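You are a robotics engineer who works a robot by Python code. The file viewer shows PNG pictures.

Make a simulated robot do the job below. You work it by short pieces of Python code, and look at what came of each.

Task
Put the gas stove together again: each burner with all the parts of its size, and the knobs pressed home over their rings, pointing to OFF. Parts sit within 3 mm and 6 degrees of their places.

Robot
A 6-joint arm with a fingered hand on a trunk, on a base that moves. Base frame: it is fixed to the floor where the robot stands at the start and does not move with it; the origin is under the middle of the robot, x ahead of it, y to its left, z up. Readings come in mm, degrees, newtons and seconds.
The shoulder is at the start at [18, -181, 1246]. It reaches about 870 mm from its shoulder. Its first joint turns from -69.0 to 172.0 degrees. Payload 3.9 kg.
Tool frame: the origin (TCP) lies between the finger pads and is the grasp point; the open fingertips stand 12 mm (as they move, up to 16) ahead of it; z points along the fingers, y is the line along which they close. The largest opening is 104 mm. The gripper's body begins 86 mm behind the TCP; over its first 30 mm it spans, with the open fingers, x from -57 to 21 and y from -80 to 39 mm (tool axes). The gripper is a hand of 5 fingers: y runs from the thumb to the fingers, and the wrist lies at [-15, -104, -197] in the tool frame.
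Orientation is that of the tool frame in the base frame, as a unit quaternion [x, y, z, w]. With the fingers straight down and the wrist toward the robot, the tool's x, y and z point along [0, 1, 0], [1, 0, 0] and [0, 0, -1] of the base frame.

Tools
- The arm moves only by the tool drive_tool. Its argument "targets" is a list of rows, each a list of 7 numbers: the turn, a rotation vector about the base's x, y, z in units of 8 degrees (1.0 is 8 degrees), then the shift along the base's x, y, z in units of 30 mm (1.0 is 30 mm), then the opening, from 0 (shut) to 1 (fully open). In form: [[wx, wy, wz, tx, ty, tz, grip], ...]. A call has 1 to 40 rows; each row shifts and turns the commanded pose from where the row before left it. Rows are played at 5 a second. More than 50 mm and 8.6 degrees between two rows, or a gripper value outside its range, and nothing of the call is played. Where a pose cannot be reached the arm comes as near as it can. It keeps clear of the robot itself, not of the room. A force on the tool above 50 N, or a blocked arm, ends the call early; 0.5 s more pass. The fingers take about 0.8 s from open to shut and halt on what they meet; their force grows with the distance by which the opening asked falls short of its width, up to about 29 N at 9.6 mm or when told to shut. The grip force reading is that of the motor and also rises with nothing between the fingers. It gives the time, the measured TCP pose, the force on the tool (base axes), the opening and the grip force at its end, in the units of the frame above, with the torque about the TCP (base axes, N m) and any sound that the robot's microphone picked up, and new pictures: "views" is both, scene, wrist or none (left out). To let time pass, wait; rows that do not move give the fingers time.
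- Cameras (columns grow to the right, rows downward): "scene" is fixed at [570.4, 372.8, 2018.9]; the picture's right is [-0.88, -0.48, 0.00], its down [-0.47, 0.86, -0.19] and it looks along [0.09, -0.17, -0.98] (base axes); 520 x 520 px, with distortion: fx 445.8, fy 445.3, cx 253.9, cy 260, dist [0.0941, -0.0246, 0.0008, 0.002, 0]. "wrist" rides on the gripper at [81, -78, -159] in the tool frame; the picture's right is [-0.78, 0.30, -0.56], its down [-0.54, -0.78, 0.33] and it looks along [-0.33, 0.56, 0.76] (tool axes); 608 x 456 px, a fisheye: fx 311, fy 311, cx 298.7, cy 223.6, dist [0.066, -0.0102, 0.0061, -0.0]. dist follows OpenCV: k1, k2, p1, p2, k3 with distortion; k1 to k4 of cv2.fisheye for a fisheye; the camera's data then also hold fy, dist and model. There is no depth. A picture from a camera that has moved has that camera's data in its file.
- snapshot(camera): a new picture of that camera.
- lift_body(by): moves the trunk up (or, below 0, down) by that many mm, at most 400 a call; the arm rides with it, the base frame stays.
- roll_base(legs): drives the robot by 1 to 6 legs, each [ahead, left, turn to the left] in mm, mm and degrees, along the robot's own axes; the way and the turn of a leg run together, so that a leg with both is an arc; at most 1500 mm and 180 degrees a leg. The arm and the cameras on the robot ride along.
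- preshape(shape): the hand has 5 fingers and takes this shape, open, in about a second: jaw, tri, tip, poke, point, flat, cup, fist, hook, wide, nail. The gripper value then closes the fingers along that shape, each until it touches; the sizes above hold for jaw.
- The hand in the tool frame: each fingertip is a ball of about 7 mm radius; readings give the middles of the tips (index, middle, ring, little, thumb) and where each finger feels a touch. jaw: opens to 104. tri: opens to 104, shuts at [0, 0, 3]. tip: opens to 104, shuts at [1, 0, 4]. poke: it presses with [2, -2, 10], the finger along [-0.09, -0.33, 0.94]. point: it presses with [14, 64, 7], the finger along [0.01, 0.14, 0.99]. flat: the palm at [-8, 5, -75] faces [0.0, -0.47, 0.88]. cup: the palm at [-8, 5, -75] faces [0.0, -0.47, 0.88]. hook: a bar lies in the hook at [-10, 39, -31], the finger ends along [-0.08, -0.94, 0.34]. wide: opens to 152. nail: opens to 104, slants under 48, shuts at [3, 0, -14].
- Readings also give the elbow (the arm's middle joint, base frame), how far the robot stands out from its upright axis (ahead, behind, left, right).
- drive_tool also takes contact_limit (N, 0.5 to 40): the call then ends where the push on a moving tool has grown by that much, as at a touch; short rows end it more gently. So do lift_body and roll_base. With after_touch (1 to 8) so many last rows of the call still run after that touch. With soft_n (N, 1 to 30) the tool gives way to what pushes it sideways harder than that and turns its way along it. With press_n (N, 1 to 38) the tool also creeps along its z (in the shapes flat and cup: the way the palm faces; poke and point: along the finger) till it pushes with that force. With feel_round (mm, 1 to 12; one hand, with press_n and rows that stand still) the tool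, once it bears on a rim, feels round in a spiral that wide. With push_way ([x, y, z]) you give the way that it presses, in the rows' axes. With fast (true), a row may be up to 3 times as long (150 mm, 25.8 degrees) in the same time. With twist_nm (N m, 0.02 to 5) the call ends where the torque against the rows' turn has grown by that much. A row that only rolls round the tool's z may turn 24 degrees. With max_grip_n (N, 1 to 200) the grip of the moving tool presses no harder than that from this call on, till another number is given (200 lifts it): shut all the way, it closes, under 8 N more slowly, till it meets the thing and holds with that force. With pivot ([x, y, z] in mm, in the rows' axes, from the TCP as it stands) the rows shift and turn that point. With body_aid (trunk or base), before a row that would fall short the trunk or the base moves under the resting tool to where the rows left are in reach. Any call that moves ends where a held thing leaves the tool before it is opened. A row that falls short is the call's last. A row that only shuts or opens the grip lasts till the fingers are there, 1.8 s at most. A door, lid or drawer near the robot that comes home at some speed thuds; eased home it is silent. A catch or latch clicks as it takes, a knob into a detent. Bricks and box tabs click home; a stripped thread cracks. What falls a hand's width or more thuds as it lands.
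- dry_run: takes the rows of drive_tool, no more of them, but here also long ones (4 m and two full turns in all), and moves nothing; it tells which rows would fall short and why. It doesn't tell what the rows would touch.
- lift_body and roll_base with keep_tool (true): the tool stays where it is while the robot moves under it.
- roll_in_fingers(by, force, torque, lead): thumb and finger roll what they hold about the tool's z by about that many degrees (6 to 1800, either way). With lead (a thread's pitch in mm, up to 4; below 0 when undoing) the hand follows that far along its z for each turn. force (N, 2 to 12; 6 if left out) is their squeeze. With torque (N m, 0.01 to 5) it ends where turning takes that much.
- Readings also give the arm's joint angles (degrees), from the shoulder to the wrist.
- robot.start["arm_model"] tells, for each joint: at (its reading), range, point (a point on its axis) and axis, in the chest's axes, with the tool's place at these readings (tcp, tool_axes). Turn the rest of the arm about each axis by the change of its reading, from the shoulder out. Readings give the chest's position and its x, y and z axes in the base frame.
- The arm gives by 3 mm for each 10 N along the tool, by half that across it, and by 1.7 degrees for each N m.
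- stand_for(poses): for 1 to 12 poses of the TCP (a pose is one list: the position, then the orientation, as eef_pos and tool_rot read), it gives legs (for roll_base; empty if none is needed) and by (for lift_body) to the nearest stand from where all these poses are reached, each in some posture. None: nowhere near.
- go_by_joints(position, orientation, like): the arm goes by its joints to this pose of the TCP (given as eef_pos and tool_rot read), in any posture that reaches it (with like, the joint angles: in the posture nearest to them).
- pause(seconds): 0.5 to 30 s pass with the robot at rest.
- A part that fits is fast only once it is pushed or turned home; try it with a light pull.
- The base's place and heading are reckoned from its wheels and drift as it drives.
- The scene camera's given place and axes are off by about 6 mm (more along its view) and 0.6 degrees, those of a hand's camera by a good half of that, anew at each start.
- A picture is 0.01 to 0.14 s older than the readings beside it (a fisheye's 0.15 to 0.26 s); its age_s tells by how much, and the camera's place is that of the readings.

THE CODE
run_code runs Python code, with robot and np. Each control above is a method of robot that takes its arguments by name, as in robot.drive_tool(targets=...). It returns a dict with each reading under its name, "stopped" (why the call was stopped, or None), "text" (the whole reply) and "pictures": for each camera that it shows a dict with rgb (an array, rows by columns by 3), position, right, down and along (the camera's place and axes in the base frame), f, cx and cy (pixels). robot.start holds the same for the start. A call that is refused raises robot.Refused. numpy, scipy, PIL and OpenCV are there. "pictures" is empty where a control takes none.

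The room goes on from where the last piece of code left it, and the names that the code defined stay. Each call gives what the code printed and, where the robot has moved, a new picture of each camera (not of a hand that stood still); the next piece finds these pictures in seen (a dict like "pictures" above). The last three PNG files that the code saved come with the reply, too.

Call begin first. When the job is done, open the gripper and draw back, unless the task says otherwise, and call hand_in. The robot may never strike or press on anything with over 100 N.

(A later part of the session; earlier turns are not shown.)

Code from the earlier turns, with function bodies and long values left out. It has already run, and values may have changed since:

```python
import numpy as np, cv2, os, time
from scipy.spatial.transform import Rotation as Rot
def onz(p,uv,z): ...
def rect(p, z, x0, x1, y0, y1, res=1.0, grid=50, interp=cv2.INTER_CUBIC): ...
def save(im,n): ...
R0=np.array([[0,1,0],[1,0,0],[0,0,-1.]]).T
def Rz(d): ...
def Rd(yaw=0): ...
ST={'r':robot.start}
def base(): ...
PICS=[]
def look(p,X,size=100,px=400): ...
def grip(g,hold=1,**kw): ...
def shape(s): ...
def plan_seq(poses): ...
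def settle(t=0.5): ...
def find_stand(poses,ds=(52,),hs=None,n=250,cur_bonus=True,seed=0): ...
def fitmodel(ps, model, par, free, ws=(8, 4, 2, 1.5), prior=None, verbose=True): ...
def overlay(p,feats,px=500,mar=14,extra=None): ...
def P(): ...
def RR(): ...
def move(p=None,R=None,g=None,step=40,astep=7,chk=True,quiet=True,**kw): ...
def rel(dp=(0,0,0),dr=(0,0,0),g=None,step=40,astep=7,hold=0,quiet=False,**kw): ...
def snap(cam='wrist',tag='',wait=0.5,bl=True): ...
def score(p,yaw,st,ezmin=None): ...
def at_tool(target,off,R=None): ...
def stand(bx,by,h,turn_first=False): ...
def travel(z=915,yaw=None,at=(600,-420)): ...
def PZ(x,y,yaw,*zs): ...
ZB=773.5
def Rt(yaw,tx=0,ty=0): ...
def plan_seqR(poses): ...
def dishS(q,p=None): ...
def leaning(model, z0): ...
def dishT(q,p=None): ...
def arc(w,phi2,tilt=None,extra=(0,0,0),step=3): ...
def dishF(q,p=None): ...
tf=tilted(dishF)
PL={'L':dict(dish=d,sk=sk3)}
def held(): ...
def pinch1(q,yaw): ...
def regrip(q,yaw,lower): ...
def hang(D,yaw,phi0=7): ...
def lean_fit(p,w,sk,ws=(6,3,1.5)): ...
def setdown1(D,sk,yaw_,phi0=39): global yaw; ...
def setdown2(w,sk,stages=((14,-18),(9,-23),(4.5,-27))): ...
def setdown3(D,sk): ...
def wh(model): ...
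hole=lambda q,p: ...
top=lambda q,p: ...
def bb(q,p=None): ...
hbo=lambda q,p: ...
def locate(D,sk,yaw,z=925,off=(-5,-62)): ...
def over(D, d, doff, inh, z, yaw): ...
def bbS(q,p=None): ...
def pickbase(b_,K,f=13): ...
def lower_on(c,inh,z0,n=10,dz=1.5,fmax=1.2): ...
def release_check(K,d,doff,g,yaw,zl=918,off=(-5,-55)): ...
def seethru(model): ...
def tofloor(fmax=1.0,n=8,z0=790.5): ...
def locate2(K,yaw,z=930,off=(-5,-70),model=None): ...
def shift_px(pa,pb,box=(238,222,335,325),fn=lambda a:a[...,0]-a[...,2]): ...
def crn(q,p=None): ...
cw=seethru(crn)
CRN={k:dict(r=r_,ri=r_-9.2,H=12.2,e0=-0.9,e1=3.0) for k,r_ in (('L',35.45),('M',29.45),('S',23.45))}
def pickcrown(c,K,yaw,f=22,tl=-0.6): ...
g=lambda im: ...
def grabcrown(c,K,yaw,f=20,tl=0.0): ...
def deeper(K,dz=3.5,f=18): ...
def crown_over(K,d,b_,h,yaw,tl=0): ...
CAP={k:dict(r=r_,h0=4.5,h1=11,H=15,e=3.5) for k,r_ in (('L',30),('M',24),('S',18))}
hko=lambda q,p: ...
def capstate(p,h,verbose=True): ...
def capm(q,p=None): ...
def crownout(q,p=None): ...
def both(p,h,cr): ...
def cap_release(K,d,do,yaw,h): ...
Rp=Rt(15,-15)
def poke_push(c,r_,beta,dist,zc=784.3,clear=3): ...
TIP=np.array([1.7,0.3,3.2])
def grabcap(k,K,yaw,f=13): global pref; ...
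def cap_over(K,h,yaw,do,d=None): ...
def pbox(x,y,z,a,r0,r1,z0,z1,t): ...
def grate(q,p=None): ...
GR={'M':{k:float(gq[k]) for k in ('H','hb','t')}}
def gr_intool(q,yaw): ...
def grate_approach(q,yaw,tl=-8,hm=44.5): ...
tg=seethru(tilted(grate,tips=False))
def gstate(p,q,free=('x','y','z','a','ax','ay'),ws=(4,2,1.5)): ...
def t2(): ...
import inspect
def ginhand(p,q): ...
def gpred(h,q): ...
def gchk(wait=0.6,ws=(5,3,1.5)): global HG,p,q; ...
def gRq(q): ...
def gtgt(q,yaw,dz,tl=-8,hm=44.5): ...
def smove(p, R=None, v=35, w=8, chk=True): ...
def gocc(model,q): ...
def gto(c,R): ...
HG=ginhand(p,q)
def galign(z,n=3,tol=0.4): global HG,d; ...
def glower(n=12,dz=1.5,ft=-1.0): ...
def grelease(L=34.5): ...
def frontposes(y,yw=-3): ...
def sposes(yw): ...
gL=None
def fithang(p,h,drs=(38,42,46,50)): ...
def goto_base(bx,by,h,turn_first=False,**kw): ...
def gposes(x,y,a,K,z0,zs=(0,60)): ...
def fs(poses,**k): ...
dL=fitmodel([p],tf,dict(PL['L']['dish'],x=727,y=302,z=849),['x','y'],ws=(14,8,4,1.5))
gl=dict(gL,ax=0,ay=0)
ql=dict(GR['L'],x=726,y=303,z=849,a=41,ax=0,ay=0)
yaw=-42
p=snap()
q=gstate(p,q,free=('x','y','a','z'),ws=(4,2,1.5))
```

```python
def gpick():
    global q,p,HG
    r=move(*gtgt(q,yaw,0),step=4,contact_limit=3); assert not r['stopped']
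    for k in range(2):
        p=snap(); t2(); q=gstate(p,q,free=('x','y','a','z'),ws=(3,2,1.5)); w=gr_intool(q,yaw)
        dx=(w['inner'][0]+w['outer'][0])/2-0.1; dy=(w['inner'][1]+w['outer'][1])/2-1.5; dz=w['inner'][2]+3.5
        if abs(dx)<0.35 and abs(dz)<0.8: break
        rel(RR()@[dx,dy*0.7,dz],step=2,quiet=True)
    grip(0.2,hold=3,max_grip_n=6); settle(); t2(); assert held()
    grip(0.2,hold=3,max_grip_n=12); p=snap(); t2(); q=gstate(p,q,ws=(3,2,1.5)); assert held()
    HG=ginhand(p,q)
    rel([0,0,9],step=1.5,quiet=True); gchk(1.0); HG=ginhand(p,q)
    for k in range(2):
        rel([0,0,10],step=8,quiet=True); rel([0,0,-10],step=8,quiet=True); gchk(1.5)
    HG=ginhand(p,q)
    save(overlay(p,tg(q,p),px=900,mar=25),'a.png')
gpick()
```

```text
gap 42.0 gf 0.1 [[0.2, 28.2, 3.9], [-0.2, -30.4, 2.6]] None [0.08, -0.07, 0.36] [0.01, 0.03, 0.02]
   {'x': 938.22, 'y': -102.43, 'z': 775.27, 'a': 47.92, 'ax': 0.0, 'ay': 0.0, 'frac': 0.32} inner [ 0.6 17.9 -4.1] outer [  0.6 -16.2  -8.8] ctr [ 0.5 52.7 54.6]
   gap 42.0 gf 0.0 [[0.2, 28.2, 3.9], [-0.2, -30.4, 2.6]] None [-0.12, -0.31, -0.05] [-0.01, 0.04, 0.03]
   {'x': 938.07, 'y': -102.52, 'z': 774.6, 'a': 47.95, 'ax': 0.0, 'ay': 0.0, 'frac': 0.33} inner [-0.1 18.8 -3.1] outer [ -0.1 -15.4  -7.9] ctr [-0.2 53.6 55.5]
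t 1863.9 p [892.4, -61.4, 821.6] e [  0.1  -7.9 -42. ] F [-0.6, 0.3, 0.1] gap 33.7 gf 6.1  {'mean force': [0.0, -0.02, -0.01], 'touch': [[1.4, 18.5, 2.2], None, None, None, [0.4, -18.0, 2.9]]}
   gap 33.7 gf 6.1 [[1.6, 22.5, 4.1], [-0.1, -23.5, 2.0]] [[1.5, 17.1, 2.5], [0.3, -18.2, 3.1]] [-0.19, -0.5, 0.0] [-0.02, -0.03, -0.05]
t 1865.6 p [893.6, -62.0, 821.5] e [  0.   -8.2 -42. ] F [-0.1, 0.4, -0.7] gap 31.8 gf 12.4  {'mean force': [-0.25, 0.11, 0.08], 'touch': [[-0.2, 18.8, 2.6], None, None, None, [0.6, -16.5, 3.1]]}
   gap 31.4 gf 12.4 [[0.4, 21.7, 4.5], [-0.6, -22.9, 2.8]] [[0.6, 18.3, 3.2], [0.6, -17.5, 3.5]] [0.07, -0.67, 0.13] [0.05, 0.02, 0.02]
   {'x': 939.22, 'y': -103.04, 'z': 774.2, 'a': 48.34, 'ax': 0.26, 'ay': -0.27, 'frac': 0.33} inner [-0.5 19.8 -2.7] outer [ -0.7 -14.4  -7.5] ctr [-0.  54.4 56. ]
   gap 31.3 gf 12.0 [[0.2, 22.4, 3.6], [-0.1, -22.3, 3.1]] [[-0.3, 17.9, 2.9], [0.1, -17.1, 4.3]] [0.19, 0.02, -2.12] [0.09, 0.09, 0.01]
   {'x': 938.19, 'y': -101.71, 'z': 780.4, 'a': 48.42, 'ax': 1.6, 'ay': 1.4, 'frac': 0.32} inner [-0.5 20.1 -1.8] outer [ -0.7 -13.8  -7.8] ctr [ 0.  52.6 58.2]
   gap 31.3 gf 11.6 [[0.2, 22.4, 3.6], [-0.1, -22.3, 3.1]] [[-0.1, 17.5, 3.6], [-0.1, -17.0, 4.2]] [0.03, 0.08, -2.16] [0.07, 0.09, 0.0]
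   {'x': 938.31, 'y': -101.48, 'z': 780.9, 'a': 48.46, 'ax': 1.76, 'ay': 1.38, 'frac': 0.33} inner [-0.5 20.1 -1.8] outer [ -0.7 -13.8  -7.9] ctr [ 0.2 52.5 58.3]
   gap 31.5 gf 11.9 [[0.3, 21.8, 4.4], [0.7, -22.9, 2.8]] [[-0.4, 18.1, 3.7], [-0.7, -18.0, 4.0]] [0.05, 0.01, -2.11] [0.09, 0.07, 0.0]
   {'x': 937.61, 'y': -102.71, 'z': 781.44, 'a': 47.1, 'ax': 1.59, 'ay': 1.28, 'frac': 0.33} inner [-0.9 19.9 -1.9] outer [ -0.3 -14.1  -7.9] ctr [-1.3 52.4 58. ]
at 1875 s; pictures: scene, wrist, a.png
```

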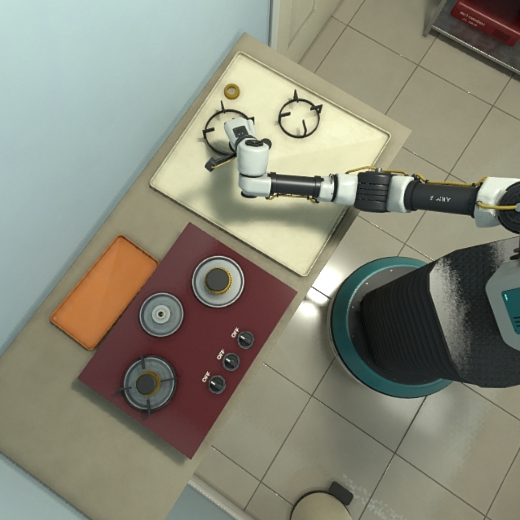

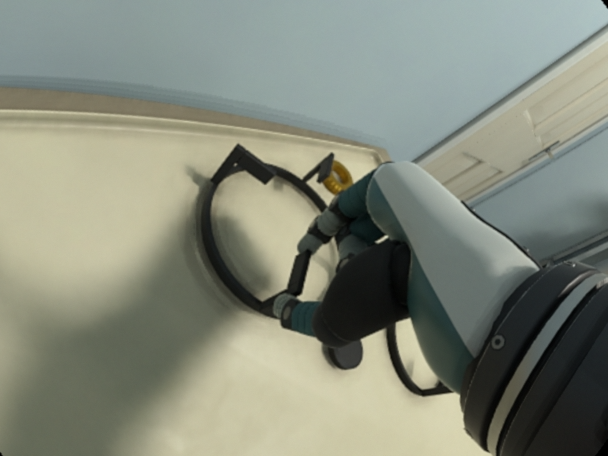

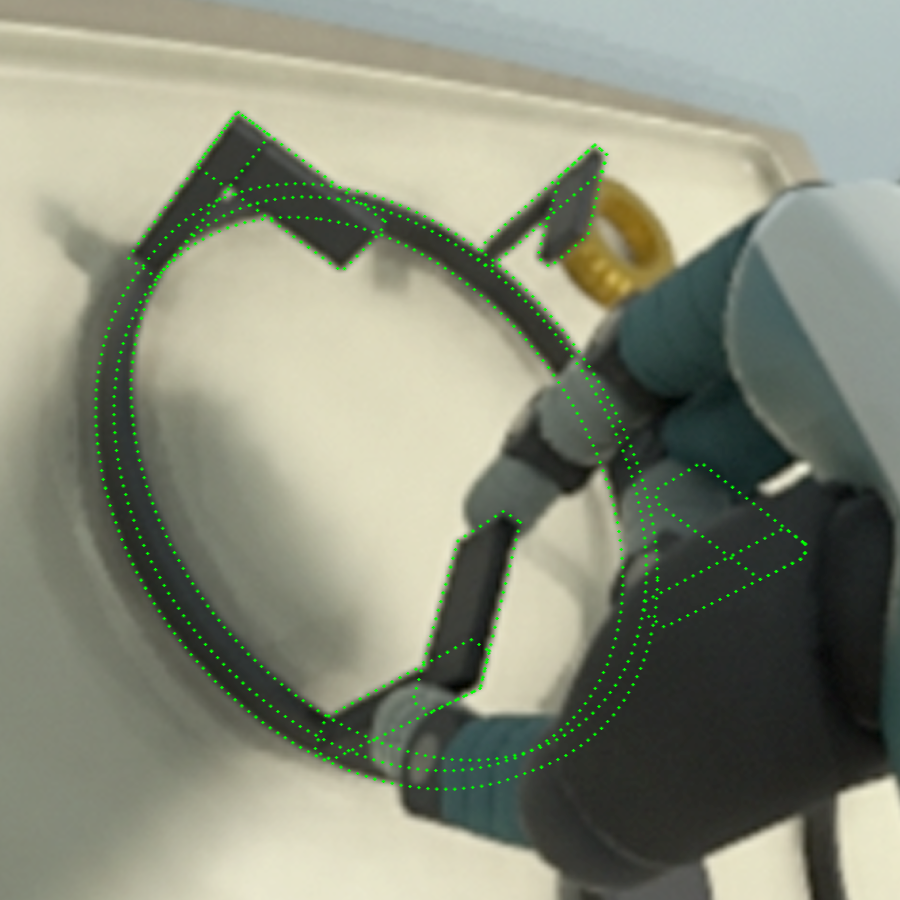

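```python
smove(*gto([880,-20,788],Rt(-22,-10)),v=25,w=6); gchk()
smove(*gto([820,30,788],Rt(10,-10)),v=25,w=6); gchk()
smove(*gto([765,70,790],Rt(41,-10)),v=25,w=6); gchk(); HG=ginhand(p,q)
print(plan_seqR([gto([765,80,905],Rt(41,-10)),gto([724,302,905],Rt(41,-10))]))
```

```text
gap 32.1 gf 12.3 [[0.3, 21.8, 4.4], [-1.1, -22.6, 3.5]] [[-0.2, 18.4, 3.0], [-1.7, -17.6, 2.9]] [-0.09, 0.1, -1.9] [0.04, 0.1, 0.04]
   {'x': 879.78, 'y': -20.19, 'z': 787.54, 'a': 68.59, 'ax': -0.68, 'ay': 0.7, 'frac': 0.35} inner [-0.9 20.  -1.6] outer [ -1.3 -13.9  -7.9] ctr [-1.1 52.2 58.5]
   gap 31.6 gf 12.0 [[0.3, 21.8, 4.4], [0.4, -23.0, 3.4]] [[0.6, 17.8, 2.9], [-0.1, -18.0, 4.2]] [-0.1, -0.2, -2.11] [-0.02, 0.13, -0.01]
   {'x': 818.76, 'y': 31.52, 'z': 787.23, 'a': 99.94, 'ax': 0.54, 'ay': 0.12, 'frac': 0.36} inner [42.4 61.5  5.5] outer [76.9 61.5  5.1] ctr [ 0.4 52.1 58.5]
   gap 31.6 gf 11.8 [[0.3, 21.8, 4.4], [0.4, -23.0, 3.4]] [[0.1, 18.6, 3.5], [0.1, -18.4, 4.4]] [0.15, -0.22, -2.04] [-0.1, 0.09, 0.01]
   {'x': 763.99, 'y': 71.11, 'z': 789.52, 'a': 131.24, 'ax': 0.37, 'ay': 0.4, 'frac': 0.36} inner [42.4 61.4  5.7] outer [76.9 61.4  5.4] ctr [ 0.4 51.9 58.6]
[719.  39. 954.] False (2, 3, np.float64(21.253397194830875)) [-15.  79.   0. 119.  37. -43.  49.]
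[678. 261. 954.] False (6, 6, np.float64(31.413011124674746)) [-43. 147.   0. 108.  -9. -22. 157.]
False
at 1893 s; pictures: scene, wrist
```

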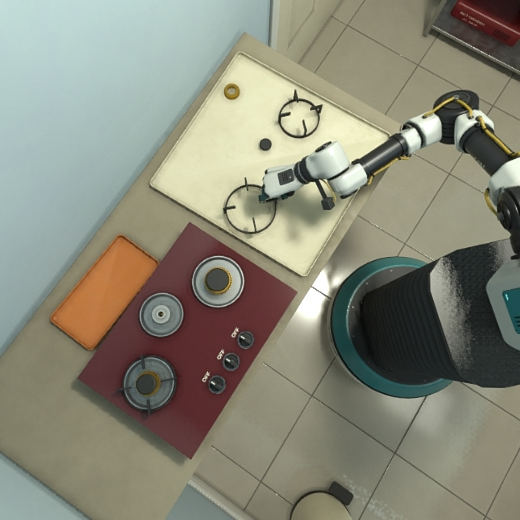

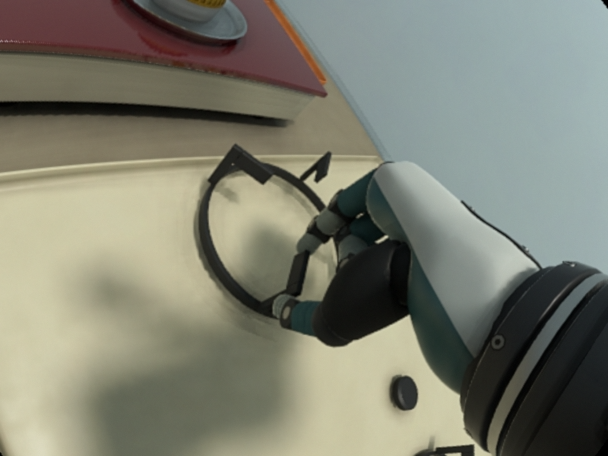

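```python
yaw=41; print(ST['r']['joint angles'])
for seq in ([gto([820,95,830],Rt(30,-10)),gto([820,110,870],Rt(25,-10)),gto([800,160,905],Rt(28,-10)),gto([724,302,905],Rt(41,-10))],):
    print(plan_seqR(seq))
```

```text
[-11.3, 58.4, 0.0, 114.5, 32.0, -45.9, 32.3]
[767.  64. 879.] True (32, 63, 77) [ 11.  42.   0. 107.  25. -67.  26.]
[765.  84. 919.] True (35, 86, 66) [ 19.  36.   0. 109.  18. -79.  27.]
[746. 131. 954.] True (27, 91, 57) [ 28.  26.   0. 110.  13. -88.  20.]
[678. 261. 954.] True (22, 102, 47) [ 35.  -1.   0. 105.  -2. -90.   1.]
True
at 1893 s; pictures: none, as the robot has not moved
```

```python
smove(*gto([820,92,830],Rt(30,-10)),v=25,w=6); gchk()
smove(*gto([820,105,870],Rt(25,-10)),v=25,w=6); gchk()
smove(*gto([800,160,906],Rt(28,-10)),v=25,w=6); q['pol']=np.array([1.,0,0]); gchk()
smove(*gto([dL['x'],dL['y'],906],Rt(41,-10)),v=28,w=6); gchk(); HG=ginhand(p,q)
d=fitmodel([p],gocc(tf,q),dL,['x','y'],ws=(6,4,2,1.5))
save(overlay(p,tg(q,p)+tf(d,p),px=800,mar=25),'a.png')
```

```text
gap 31.6 gf 11.8 [[0.3, 21.8, 4.4], [0.4, -23.0, 3.4]] [[0.3, 17.8, 2.8], [0.4, -18.0, 3.7]] [0.22, 0.0, -2.21] [-0.06, 0.14, 0.04]
   {'x': 820.52, 'y': 91.9, 'z': 829.82, 'a': 120.51, 'ax': 0.31, 'ay': 0.47, 'frac': 0.37} inner [-0.3 19.7 -1.2] outer [ -0.6 -14.2  -7.3] ctr [ 0.6 52.  58.9]
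   gap 31.6 gf 11.9 [[0.3, 21.8, 4.4], [0.4, -23.0, 3.4]] [[0.1, 18.2, 3.6], [0.6, -17.5, 4.3]] [0.37, -0.26, -2.2] [-0.04, 0.08, -0.02]
   {'x': 820.19, 'y': 104.53, 'z': 869.78, 'a': 115.28, 'ax': -0.01, 'ay': 0.52, 'frac': 0.38} inner [-0.2 19.7 -1.1] outer [ -0.4 -14.3  -7.3] ctr [ 0.2 51.9 59. ]
   gap 30.7 gf 12.0 [[0.3, 21.8, 4.4], [0.4, -23.0, 3.4]] [[0.6, 18.1, 3.0], [0.1, -17.8, 3.5]] [0.1, -0.16, -2.08] [-0.06, 0.09, 0.02]
   {'x': 799.04, 'y': 160.46, 'z': 905.11, 'a': 118.87, 'ax': -0.28, 'ay': 1.2, 'frac': 0.35} inner [-0.1 20.1 -1. ] outer [ -0.7 -13.7  -7.7] ctr [ 1.  51.4 59.6]
   gap 30.8 gf 12.1 [[0.3, 21.8, 4.4], [0.8, -23.0, 2.4]] [[0.0, 17.7, 3.7], [-0.5, -17.0, 3.8]] [-0.43, 0.2, -2.01] [-0.05, 0.12, 0.02]
   {'x': 723.89, 'y': 302.08, 'z': 905.09, 'a': 131.48, 'ax': -0.62, 'ay': 0.76, 'frac': 0.31} inner [-0.4 20.  -0.7] outer [ -0.7 -13.9  -7.4] ctr [-0.  51.4 59.8]
{'x': 725.94, 'y': 302.03, 'frac': 0.74, 'rms': 0.18}
at 1909 s; pictures: scene, wrist, a.png
```

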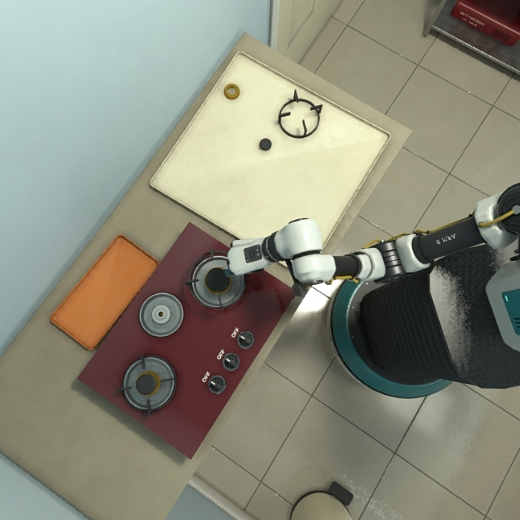

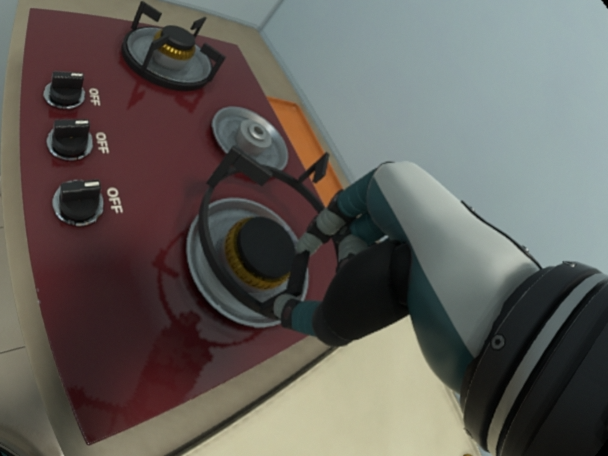

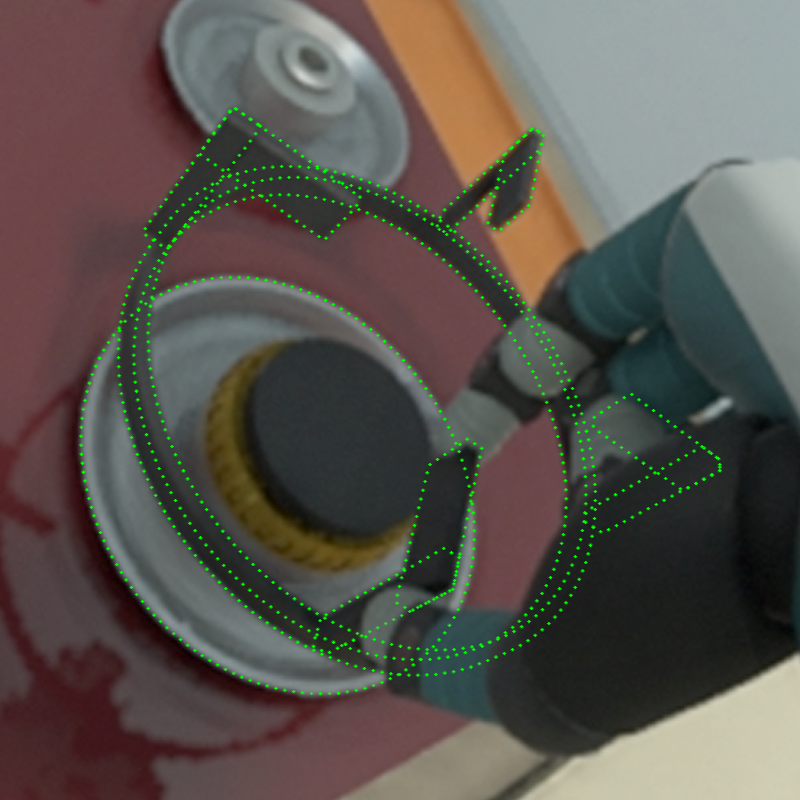

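```python
RG=Rt(40.8,-10.9)
galign(876,n=2); a=overlay(p,tg(q,p)+tf(d,p),px=600,mar=15)
galign(865,n=2); b_=overlay(p,tg(q,p)+tf(d,p),px=600,mar=15)
glower(n=14); gchk(ws=(4,2,1.5))
save(np.hstack([a,b_,g(look(p,[q['x'],q['y'],865],200,600))]),'a.png')
```

```text
gap 30.8 gf 11.9 [[0.3, 21.8, 4.4], [0.8, -23.0, 2.4]] [[-0.1, 18.1, 3.4], [-0.2, -18.1, 4.8]] [0.21, 0.12, -1.57] [-0.08, 0.07, 0.01]
   {'x': 725.77, 'y': 302.35, 'z': 875.61, 'a': 131.53, 'ax': -0.2, 'ay': 0.43, 'frac': 0.32} inner [-0.5 20.4 -0.3] outer [ -0.9 -13.5  -7. ] ctr [ 0.1 51.7 60.3]
{'x': 725.77, 'y': 302.96, 'frac': 0.52, 'rms': 0.4}
   err [-0.    0.61]
   gap 30.8 gf 11.5 [[0.3, 21.8, 4.4], [0.8, -23.0, 2.4]] [[0.0, 17.5, 3.5], [0.2, -18.2, 3.6]] [0.26, 0.06, -2.08] [-0.06, 0.11, -0.01]
   {'x': 724.68, 'y': 302.97, 'z': 875.93, 'a': 131.6, 'ax': 0.12, 'ay': 0.61, 'frac': 0.32} inner [-0.5 20.2 -0.4] outer [ -0.9 -13.6  -7.1] ctr [ 0.5 51.5 60.2]
{'x': 725.68, 'y': 303.32, 'frac': 0.54, 'rms': 0.37}
   err [0.99 0.34]
   gap 30.8 gf 12.2 [[0.3, 21.8, 4.4], [0.8, -23.0, 2.4]] [[-0.2, 17.8, 3.0], [0.5, -18.6, 3.8]] [-0.2, 0.0, -2.25] [-0.07, 0.1, -0.03]
   {'x': 726.34, 'y': 303.49, 'z': 864.47, 'a': 131.55, 'ax': 0.07, 'ay': 0.76, 'frac': 0.29} inner [-0.5 20.8 -0.2] outer [ -0.9 -13.   -7. ] ctr [ 0.5 51.9 60.5]
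{'x': 725.03, 'y': 302.2, 'frac': 0.2, 'rms': 0.34}
   err [-1.31 -1.29]
   gap 30.8 gf 12.0 [[0.3, 21.8, 4.4], [0.8, -23.0, 2.4]] [[0.5, 18.2, 2.6], [-0.8, -17.9, 3.9]] [-0.05, 0.35, -1.73] [-0.08, 0.11, -0.02]
   {'x': 725.36, 'y': 301.8, 'z': 865.26, 'a': 131.51, 'ax': -0.15, 'ay': 0.49, 'frac': 0.28} inner [-0.6 20.9  0.1] outer [ -1.  -12.9  -6.7] ctr [ 0.  52.1 60.8]
{'x': 726.39, 'y': 301.98, 'frac': 0.23, 'rms': 0.29}
   err [1.03 0.19]
[725.4 301.8 863.8] [677.9 261.3 913.3] [0.27, -0.2, -1.73] [-0.09, 0.14, -0.03]
[725.4 301.8 862.3] [678.2 261.8 912.8] [-0.11, 0.24, -2.26] [-0.07, 0.1, -0.01]
[725.4 301.8 860.8] [678.4 260.5 910.7] [-0.12, 0.37, -2.48] [-0.08, 0.12, -0.04]
[725.4 301.8 859.3] [677.9 261.3 909.8] [0.38, 0.14, -2.26] [-0.08, 0.12, 0.02]
[725.4 301.8 857.8] [678.5 261.2 906.9] [-0.24, -0.14, -1.78] [-0.08, 0.09, 0.01]
[725.4 301.8 856.3] [678.1 262.2 907. ] [0.33, -0.03, -1.92] [-0.07, 0.11, 0.02]
[725.4 301.8 854.8] [677.8 261.1 904.8] [0.24, -0.19, -2.16] [-0.06, 0.07, -0.02]
[725.4 301.8 853.3] [678.9 262.5 902. ] [-0.16, 0.25, -1.93] [-0.11, 0.1, -0.02]
[725.4 301.8 851.8] [679.  261.6 902.4] [0.38, 0.06, -1.93] [-0.06, 0.06, -0.02]
[725.4 301.8 850.3] [678.  261.6 899.6] [-0.33, 0.07, -2.49] [-0.11, 0.07, 0.0]
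[725.4 301.8 848.8] [678.1 261.4 898.7] [0.38, -0.05, -2.28] [-0.08, 0.05, -0.03]
[725.4 301.8 847.3] [678.2 261.3 896.7] [0.52, 0.39, -0.68] [-0.09, 0.06, -0.07]
   gap 31.2 gf 12.1 [[0.3, 21.8, 4.4], [-0.7, -23.0, 3.2]] [[0.5, 18.4, 3.3], [-0.4, -18.1, 3.7]] [-0.11, -0.24, -0.7] [-0.1, 0.06, -0.02]
   {'x': 725.21, 'y': 301.48, 'z': 848.68, 'a': 131.27, 'ax': 0.43, 'ay': -0.45, 'frac': 0.25} inner [-0.6 19.6 -1. ] outer [ -0.8 -14.4  -7.1] ctr [-0.3 51.9 59.1]
at 1929 s; pictures: scene, wrist, a.png
```

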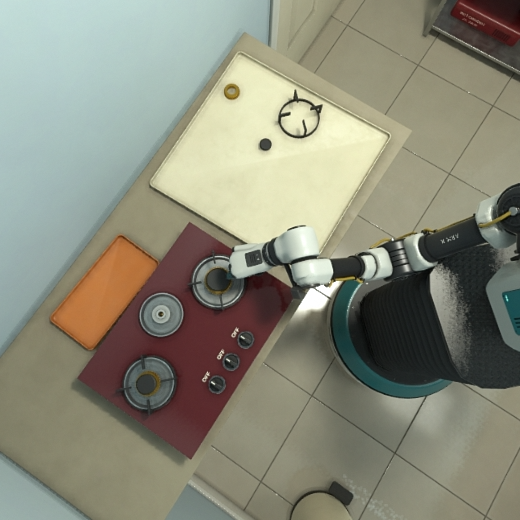

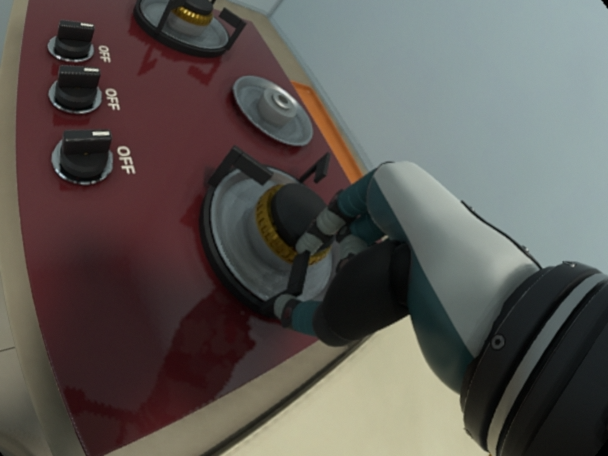

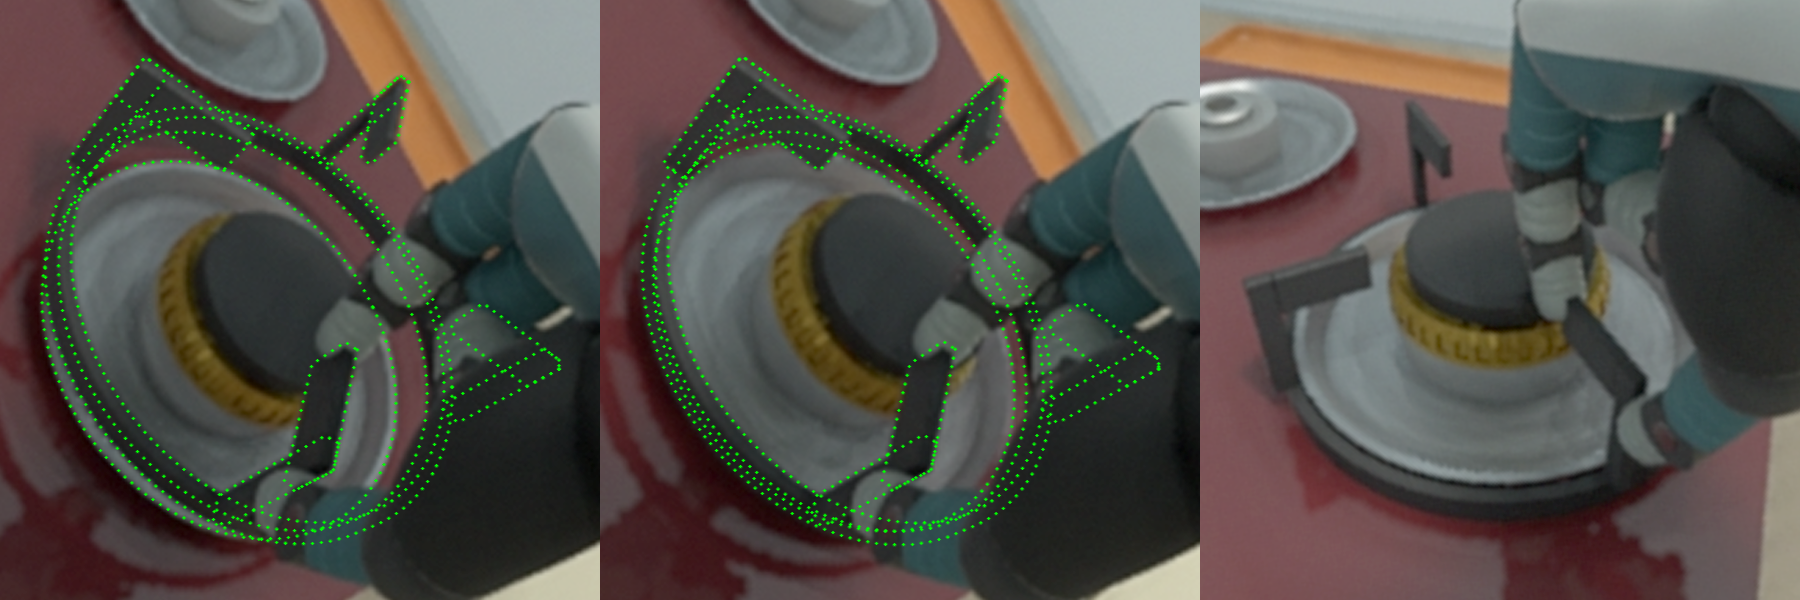

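```python
rel([0,0,-1.2],step=1.2,quiet=True); grelease()
C=np.array([d['x'],d['y'],0]); move(C+[0,0,950]+Rz(35)@[-5,-60,0],Rd(35),step=15,astep=4); p=snap()
q=gstate(p,dict(q),ws=(4,2,1.5))
k=fitmodel([p],wh(capm),dict(CAP['L'],x=q['x'],y=q['y'],z=877.7),['x','y'],ws=(4,2,1.5))
d=fitmodel([p],gocc(tf,q),d,['x','y'],ws=(3,2,1.5)); PL['L'].update(grate=dict(q),dish=dict(d),cap=dict(k))
save(np.hstack([overlay(p,tg(q,p)[3:]+capm(k)+tf(d,p),px=800,mar=15),g(look(p,[q['x'],q['y'],870],190,800))]),'a.png')
```

```text
t 1931.4 p [677.2, 261.9, 895.0] e [  0.1 -10.9  40.8] F [-0.3, -0.8, 0.6] gap 33.3 gf 0.0  {'mean force': [0.27, 0.23, 0.53], 'touch': [[-0.8, 19.5, 2.6], None, None, None, [-1.0, -17.0, 4.3]]}
   gap 34.5 gf 0.1 [[0.3, 24.2, 4.1], [-0.3, -24.1, 2.3]] [[0.0, 18.5, 1.3], [-0.6, -18.2, 3.2]] [-0.16, -0.37, 0.1] [-0.03, 0.06, -0.02]
   gap 37.5 gf 0.0 [[-0.3, 24.5, 3.6], [-0.7, -25.3, 3.3]] None [-0.18, -0.18, -0.1] [0.01, 0.01, 0.0]
   {'x': 724.83, 'y': 300.2, 'z': 849.14, 'a': 131.54, 'ax': -0.01, 'ay': -0.21, 'frac': 0.28} inner [ 55.  -40.1  47. ] outer [ 51.1 -74.4  47.1] ctr [ 59.9   2.2 100.2]
{'x': 725.3, 'y': 300.31, 'frac': 0.73, 'rms': 0.35}
{'x': 725.47, 'y': 300.74, 'frac': 0.85, 'rms': 0.19}
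at 1938 s; pictures: scene, wrist, a.png
```

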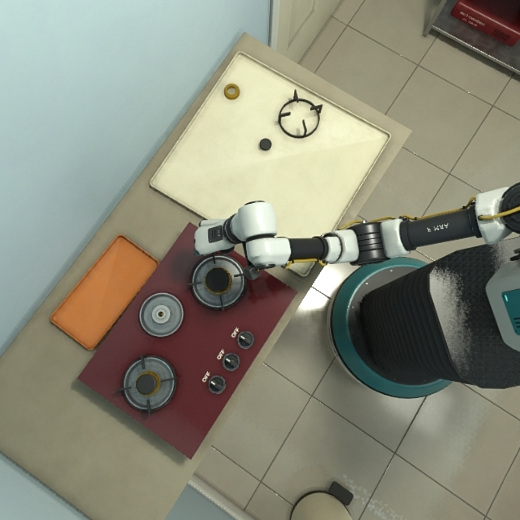

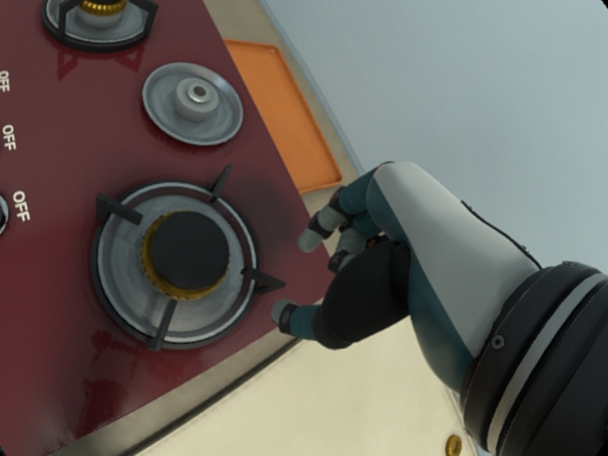

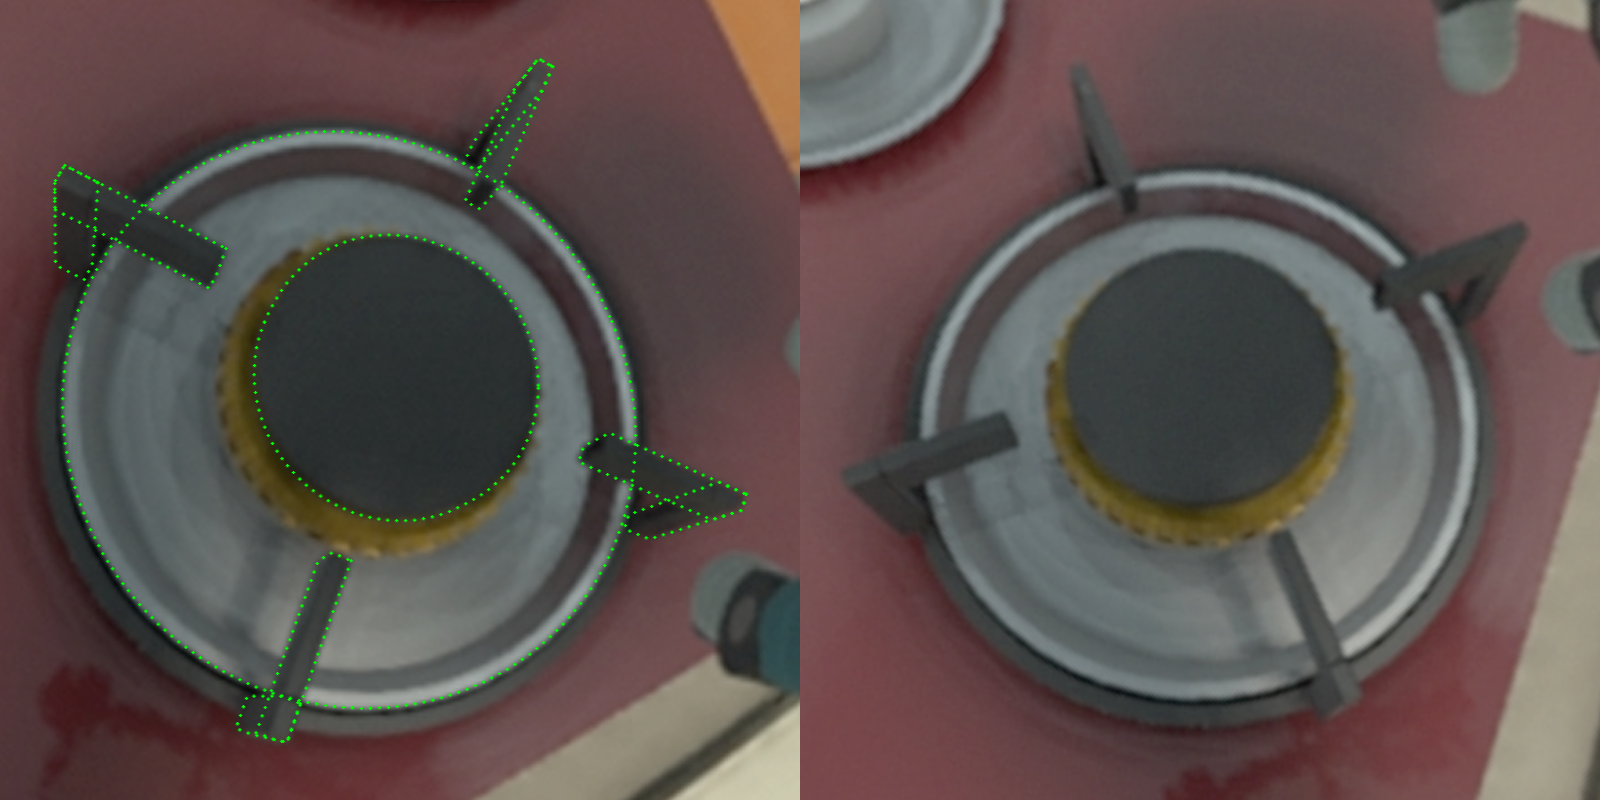

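```python
stB=(170,110,48,52)
print('burner',[round(score(np.array([807,449,z]),25,stB)) for z in (880,925)],[round(score(*pp,stB)) for pp in gposes(807,449,41,'S',849)])
for yw in (-46,0,20,41):
    print(yw)
    for x in (980,920,860,800): print('  ',x,[round(min(score(np.array([x,y,z]),Rt(yw,0),stB) for z in (790,900))) for y in (100,50,0,-50,-100,-150)])
print('A',fs(PZ(988,-240,0,786,850)+PZ(950,40,10,786,850)+gposes(780,-253,-46,'S',ZB,(0,30))+gposes(840,20,0,'S',ZB,(0,30)),ds=(52,100),n=300))
print('A2',fs(PZ(988,-240,0,786,850)+PZ(950,40,10,786,850),ds=(52,),n=200))
print('A3',fs(gposes(780,-253,44,'S',ZB,(0,30))+gposes(840,20,44,'S',ZB,(0,30)),ds=(52,),n=200),fs(gposes(780,-253,-46,'S',ZB,(0,30))+gposes(840,20,0,'S',ZB,(0,30)),ds=(52,),n=200))
```

```text
burner [72, 72] [55, 57]
-46
   980 [37, 51, 56, 56, -50, -50]
   920 [42, 41, 47, -50, -50, -50]
   860 [8, 9, -50, -50, -50, -50]
   800 [-50, -50, -50, -50, -50, -50]
0
   980 [79, 71, -50, -50, -50, -50]
   920 [76, -50, -50, -50, -50, -50]
   860 [-50, -50, -50, -50, -50, -50]
   800 [-50, -50, -50, -50, -50, -50]
20
   980 [72, -50, -50, -50, -50, -50]
   920 [-50, -50, -50, -50, -50, -50]
   860 [-50, -50, -50, -50, -50, -50]
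   800 [-50, -50, -50, -50, -50, -50]
41
   980 [52, -50, -50, -50, -50, -50]
   920 [-50, -50, -50, -50, -50, -50]
   860 [-50, -50, -50, -50, -50, -50]
   800 [-50, -50, -50, -50, -50, -50]
A (array([183., -50.,  27.,  52.]), 36)
A2 (array([ 179., -110.,   43.,   52.]), 70)
A3 (array([145.,  21.,  11.,  52.]), 85) (array([161., 212.,  11.,  52.]), 100)
at 1938 s; pictures: none, as the robot has not moved
```

```python
PB=PZ(807,449,22,880,925)+gposes(807,449,41,'S',849)+PZ(960,70,5,786,900)+PZ(895,80,5,786,900)+gposes(850,50,5,'S',ZB,(0,100))
for sd in (0,1): print('B',fs(PB,ds=(52,),n=300,seed=sd))
PA=PZ(988,-240,-10,786,850)+PZ(960,70,5,786,820)+PZ(824,-131,-10,786,850)+PZ(895,80,5,786,820)
for sd in (0,1): print('A',fs(PA,ds=(52,),n=300,seed=sd))
PA2=PA+gposes(780,-253,-46,'S',ZB,(0,30))+gposes(800,-20,5,'S',ZB,(0,30))
for sd in (0,1): print('A2',fs(PA2,ds=(52,100),n=300,seed=sd))
```

```text
B (array([209., 299.,  43.,  52.]), -1)
B (array([184., 307.,  42.,  52.]), 0)
A (array([187.,  -4.,  31.,  52.]), 54)
A (array([186., -12.,  32.,  52.]), 54)
A2 (array([146.,  -5.,  29., 100.]), 15)
A2 (array([146., -51.,  33., 100.]), 8)
at 1938 s; pictures: none, as the robot has not moved
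```

```python
travel(950,at=(620,-390)); shape('tri'); grip((2*23.45+11)/104,hold=1,max_grip_n=12); stand(183,-25,31); print(P(),base())
print(plan_seq([([960,-200,900],-10),([975,-275,860],-10),([988,-240,786],-10),([985,105,795],3),([824,-131,786],-10),([985,45,795],3)]))
```

```text
t 1940.0 p [809.4, 165.4, 948.8] e [ 0.  -0.4 38.2] F [0.6, 0.3, -0.4] gap 94.3 gf 0.0  
t 1941.4 p [809.3, 165.5, 948.8] e [ 0.  -0.4 38.2] F [-0.4, 0.7, -0.4] gap 58.6 gf 0.0  {'mean force': [0.09, 0.02, -0.07]}
base [179.8 -21.6  30.6] dt 2.3 t 1943.7 p [915.0, -44.1, 948.8] e [ 0.  -0.3 25.6] F [-0.1, 0.4, 0.1] gap 58.4 gf 0.0  
[914.9 -43.6 948.8] [179.8 -21.6  30.6]
[960, -200, 900] -10 True (27, 93, 110) [ 42.  33.   0.  70.  10. -78.  28.]
[975, -275, 860] -10 True (40, 73, 123) [ 41.  40.   0.  59.  18. -67.  22.]
[988, -240, 786] -10 True (39, 52, 128) [ 47.  31.   0.  41.  10. -53.  22.]
[985, 105, 795] 3 False (8, 10, np.float64(3.8196722267193848)) [ 63.   7.   0.  22. -14. -48.  31.]
[824, -131, 786] -10 False (9, 8, 23) [ 14.  23.   0.  97.  -1. -79.  42.]
[985, 45, 795] 3 False (8, 8, np.float64(9.882519295748118)) [ 69.   7.   0.  10. -15. -42.  31.]
False
at 1944 s; pictures: scene, wrist
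```

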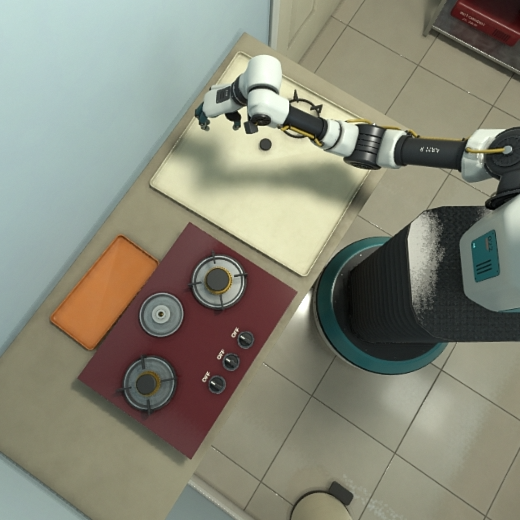

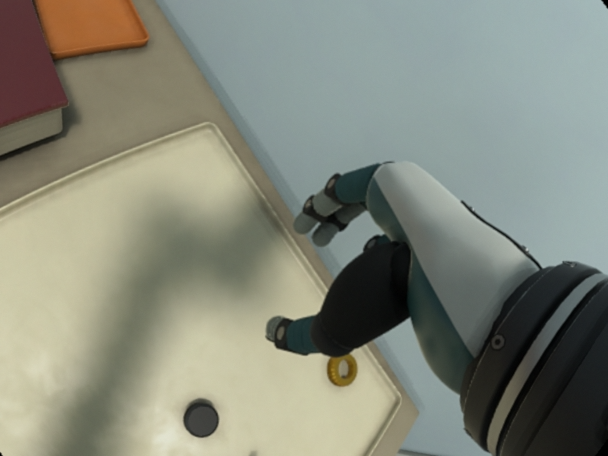

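```python
p=snap()
c0=onz(p,np.array([[342,371.]]),780)[0]; cS=fitmodel([p],cw,dict(CRN['S'],x=c0[0],y=c0[1],z=ZB),['x','y'],ws=(6,3,1.5))
c0=onz(p,np.array([[200,418.]]),782)[0]; kS=fitmodel([p],wh(capm),dict(CAP['S'],x=c0[0],y=c0[1],z=ZB),['x','y'],ws=(6,3,1.5))
stA=(*base(),52)
for xy in ((930,90),(900,105),(940,35),(880,110),(860,100)): print(xy,[round(score(np.array([*xy,z]),10,stA)) for z in (786,840)],[[round(score(np.array([*xy,z]),0,st)) for z in (786,900)] for st in ((193,85,52,52),(120,120,42,52),(130,150,38,52))])
for st in ((120,120,42,52),(130,150,38,52)): print([round(score(np.array([807,449,z]),22,st)) for z in (880,925)])
print(fs(PZ(807,449,22,880,925)+PZ(930,40,0,786,900)+PZ(900,105,0,786,900),n=250))
```

```text
{'x': 1002.82, 'y': -223.65, 'frac': 0.24, 'rms': 0.36}
{'x': 826.43, 'y': -127.62, 'frac': 0.92, 'rms': 0.18}
(930, 90) [68, 85] [[-50, -50], [73, 87], [77, 91]]
(900, 105) [79, 78] [[-50, -50], [94, 99], [99, 100]]
(940, 35) [78, 93] [[-50, -50], [66, 78], [68, 81]]
(880, 110) [73, 72] [[-50, -50], [100, 100], [100, 100]]
(860, 100) [72, 71] [[-50, -50], [100, 98], [100, 100]]
[64, 64]
[54, 53]
(array([141., 251.,  36.,  52.]), 70)
at 1945 s; pictures: scene, wrist
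```

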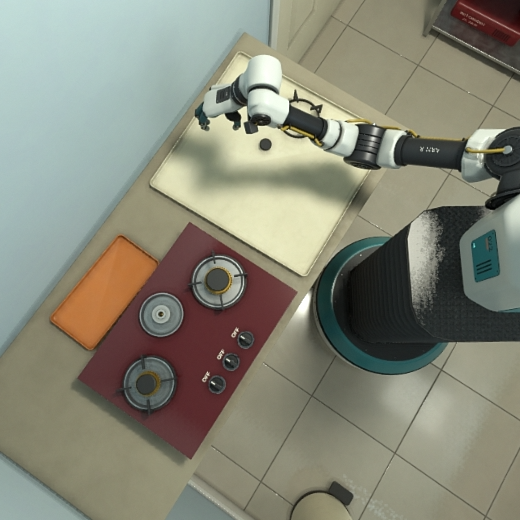

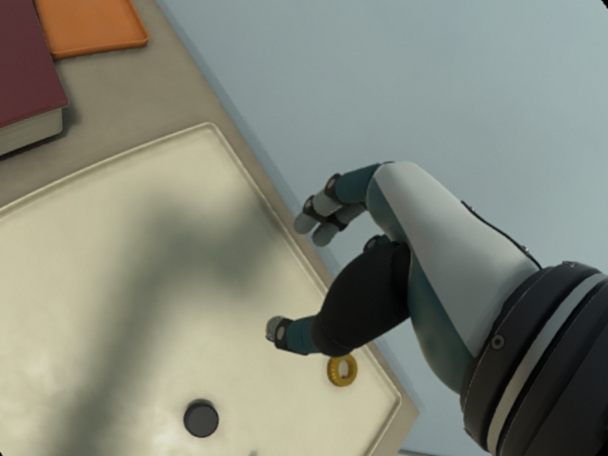

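```python
move([960,-200,900],-15,step=25,astep=6); move([975,-262,860],-20,step=20,astep=6); p=snap()
c0=None
best=None
for x0,y0 in ((1003,-224),(990,-238)):
    cc=fitmodel([p],cw,dict(CRN['S'],x=x0,y=y0,z=ZB),['x','y'],ws=(12,8,4,1.5))
    if best is None or cc['frac']>best['frac']: best=cc
cS=best
save(np.hstack([overlay(p,crn(cS),px=700,mar=30),cv2.resize(rect(p,785,940,1080,-300,-160,res=0.2,grid=10),(700,700))]),'a.png')
```

```text
{'x': 1001.39, 'y': -224.82, 'frac': 0.4, 'rms': 0.6}
{'x': 1001.39, 'y': -224.82, 'frac': 0.4, 'rms': 0.6}
at 1949 s; pictures: scene, wrist, a.png
```

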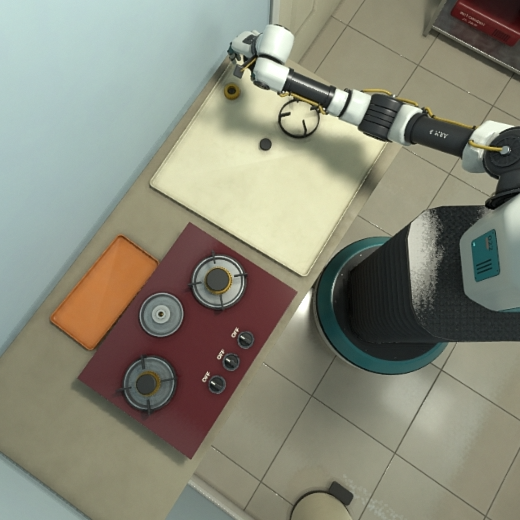

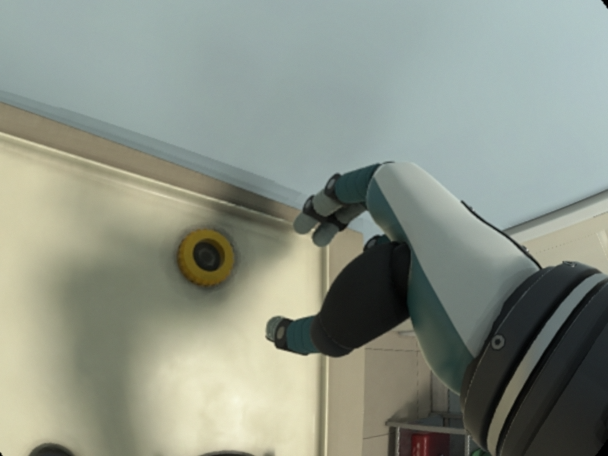

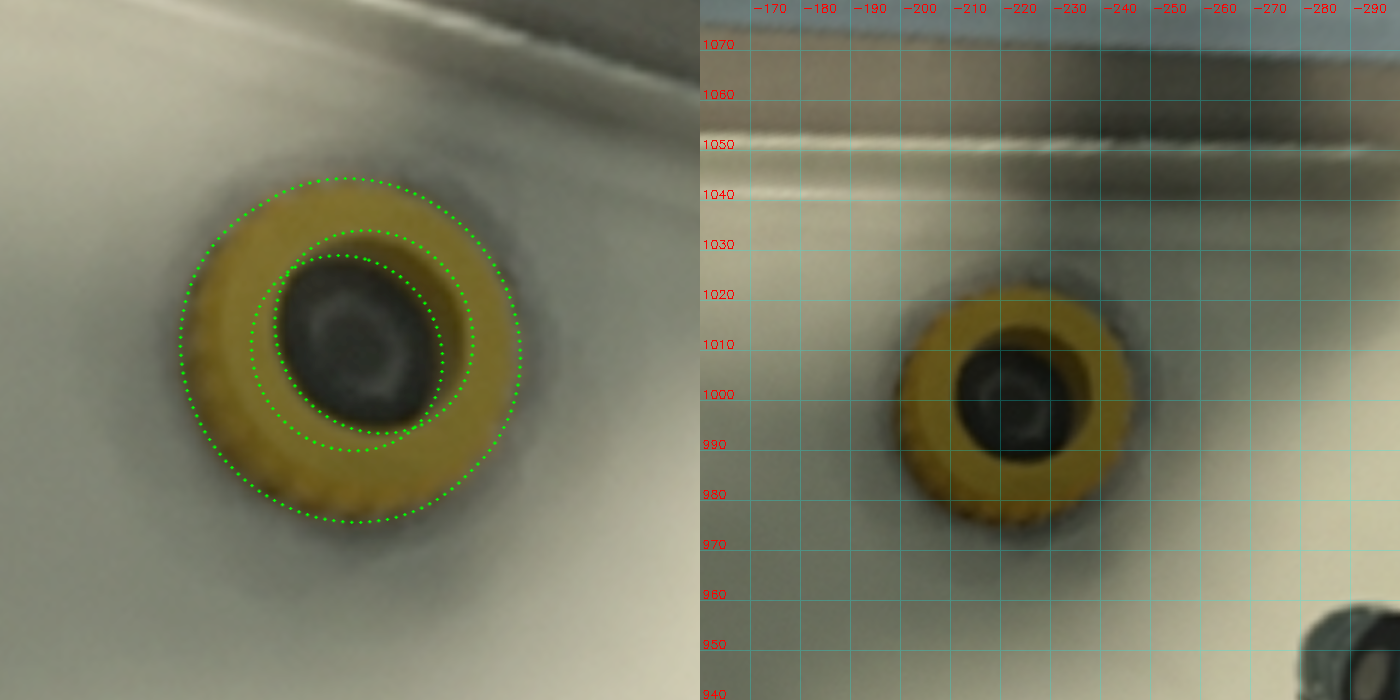

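```python
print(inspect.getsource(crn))
yaw=-50
print(plan_seq([([cS['x'],cS['y'],835],yaw),([cS['x'],cS['y'],786],yaw),([960,-100,800],-20),([940,35,795],10)]))
move([cS['x']-5,cS['y']-5,840],yaw,step=15,astep=6); move([cS['x'],cS['y'],806],step=10); p=snap()
cS=fitmodel([p],cw,cS,['x','y'],ws=(6,3,1.5)); c2=fitmodel([p,PICS[-2]],cw,cS,['x','y','r','ri'],ws=(3,1.5))
save(np.hstack([overlay(p,crn(cS),px=700,mar=30),g(look(p,[cS['x'],cS['y'],780],110,700))]),'a.png')
```

```text
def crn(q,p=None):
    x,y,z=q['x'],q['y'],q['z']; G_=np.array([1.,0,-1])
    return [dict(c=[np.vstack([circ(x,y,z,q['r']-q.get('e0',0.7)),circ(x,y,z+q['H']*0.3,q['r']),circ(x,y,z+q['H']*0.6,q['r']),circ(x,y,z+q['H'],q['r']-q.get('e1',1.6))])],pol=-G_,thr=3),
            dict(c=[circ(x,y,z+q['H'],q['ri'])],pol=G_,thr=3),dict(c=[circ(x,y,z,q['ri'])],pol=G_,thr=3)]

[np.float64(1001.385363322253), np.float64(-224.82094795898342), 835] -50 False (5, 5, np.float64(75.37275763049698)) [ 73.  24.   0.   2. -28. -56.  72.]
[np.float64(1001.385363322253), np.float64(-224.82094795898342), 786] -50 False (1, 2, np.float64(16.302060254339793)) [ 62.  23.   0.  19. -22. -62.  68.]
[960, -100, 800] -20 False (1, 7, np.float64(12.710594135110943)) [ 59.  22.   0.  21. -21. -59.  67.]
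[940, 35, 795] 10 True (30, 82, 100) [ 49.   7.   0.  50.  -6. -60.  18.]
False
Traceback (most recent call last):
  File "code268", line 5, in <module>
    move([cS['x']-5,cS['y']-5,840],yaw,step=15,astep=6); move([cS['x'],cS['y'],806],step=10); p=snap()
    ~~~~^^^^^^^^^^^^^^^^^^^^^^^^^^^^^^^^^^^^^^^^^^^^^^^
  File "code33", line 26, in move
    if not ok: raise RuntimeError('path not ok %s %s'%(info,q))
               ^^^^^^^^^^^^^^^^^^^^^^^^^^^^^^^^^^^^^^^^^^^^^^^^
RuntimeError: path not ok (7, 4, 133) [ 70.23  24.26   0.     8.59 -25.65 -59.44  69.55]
at 1949 s; pictures: none, as the robot has not moved
```

```python
print(TIP, Rot.from_matrix(Rp@R0.T).as_euler('xyz',degrees=True), Rp@np.array([-0.09,-0.33,0.94]))
for R_ in (Rp,Rt(0,-15),Rt(5,-19)):
    print((R_@np.array([-0.09,-0.33,0.94])).round(2),plan_seqR([(at_tool([cS['x'],cS['y'],830],TIP,R_),R_),(at_tool([cS['x'],cS['y'],783],TIP,R_),R_),(at_tool([945,-150,783],TIP,R_),R_),(at_tool([930,45,783],TIP,R_),R_)]))
```

```text
[1.7 0.3 3.2] [  0. -15.  15.] [-0.05 -0.11 -0.99]
[1001. -227.  833.] True (50, 70, 114) [ 36.  39.   0.  59.  37. -45.  -5.]
[1001. -227.  786.] True (48, 56, 113) [ 37.  37.   0.  50.  39. -38. -12.]
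[ 944. -152.  786.] True (54, 73, 61) [ 23.  31.   0.  74.  21. -44.  10.]
[929.  43. 786.] True (30, 106, 46) [ 36.   7.   0.  65.  -8. -46.  18.]
[-0.05 -0.11 -0.99] True
[1000. -227.  833.] True (51, 81, 100) [ 35.  35.   0.  61.  14. -46.  20.]
[1000. -227.  786.] True (50, 74, 95) [ 35.  32.   0.  52.  12. -38.  19.]
[ 944. -152.  786.] True (49, 92, 50) [ 24.  26.   0.  73.  -0. -48.  32.]
[929.  43. 786.] True (26, 92, 43) [ 37.   3.   0.  59. -29. -49.  40.]
[-0.08 -0.09 -0.99] True
[1000. -227.  833.] True (51, 82, 96) [ 31.  37.   0.  63.  20. -40.  15.]
[1000. -227.  786.] True (53, 69, 90) [ 32.  34.   0.  55.  19. -32.  13.]
[ 944. -152.  786.] True (51, 83, 47) [ 21.  28.   0.  74.   3. -41.  29.]
[929.  43. 786.] True (27, 88, 37) [ 34.   4.   0.  62. -26. -43.  36.]
[ 0.   -0.09 -1.  ] True
at 1949 s; pictures: none, as the robot has not moved
```

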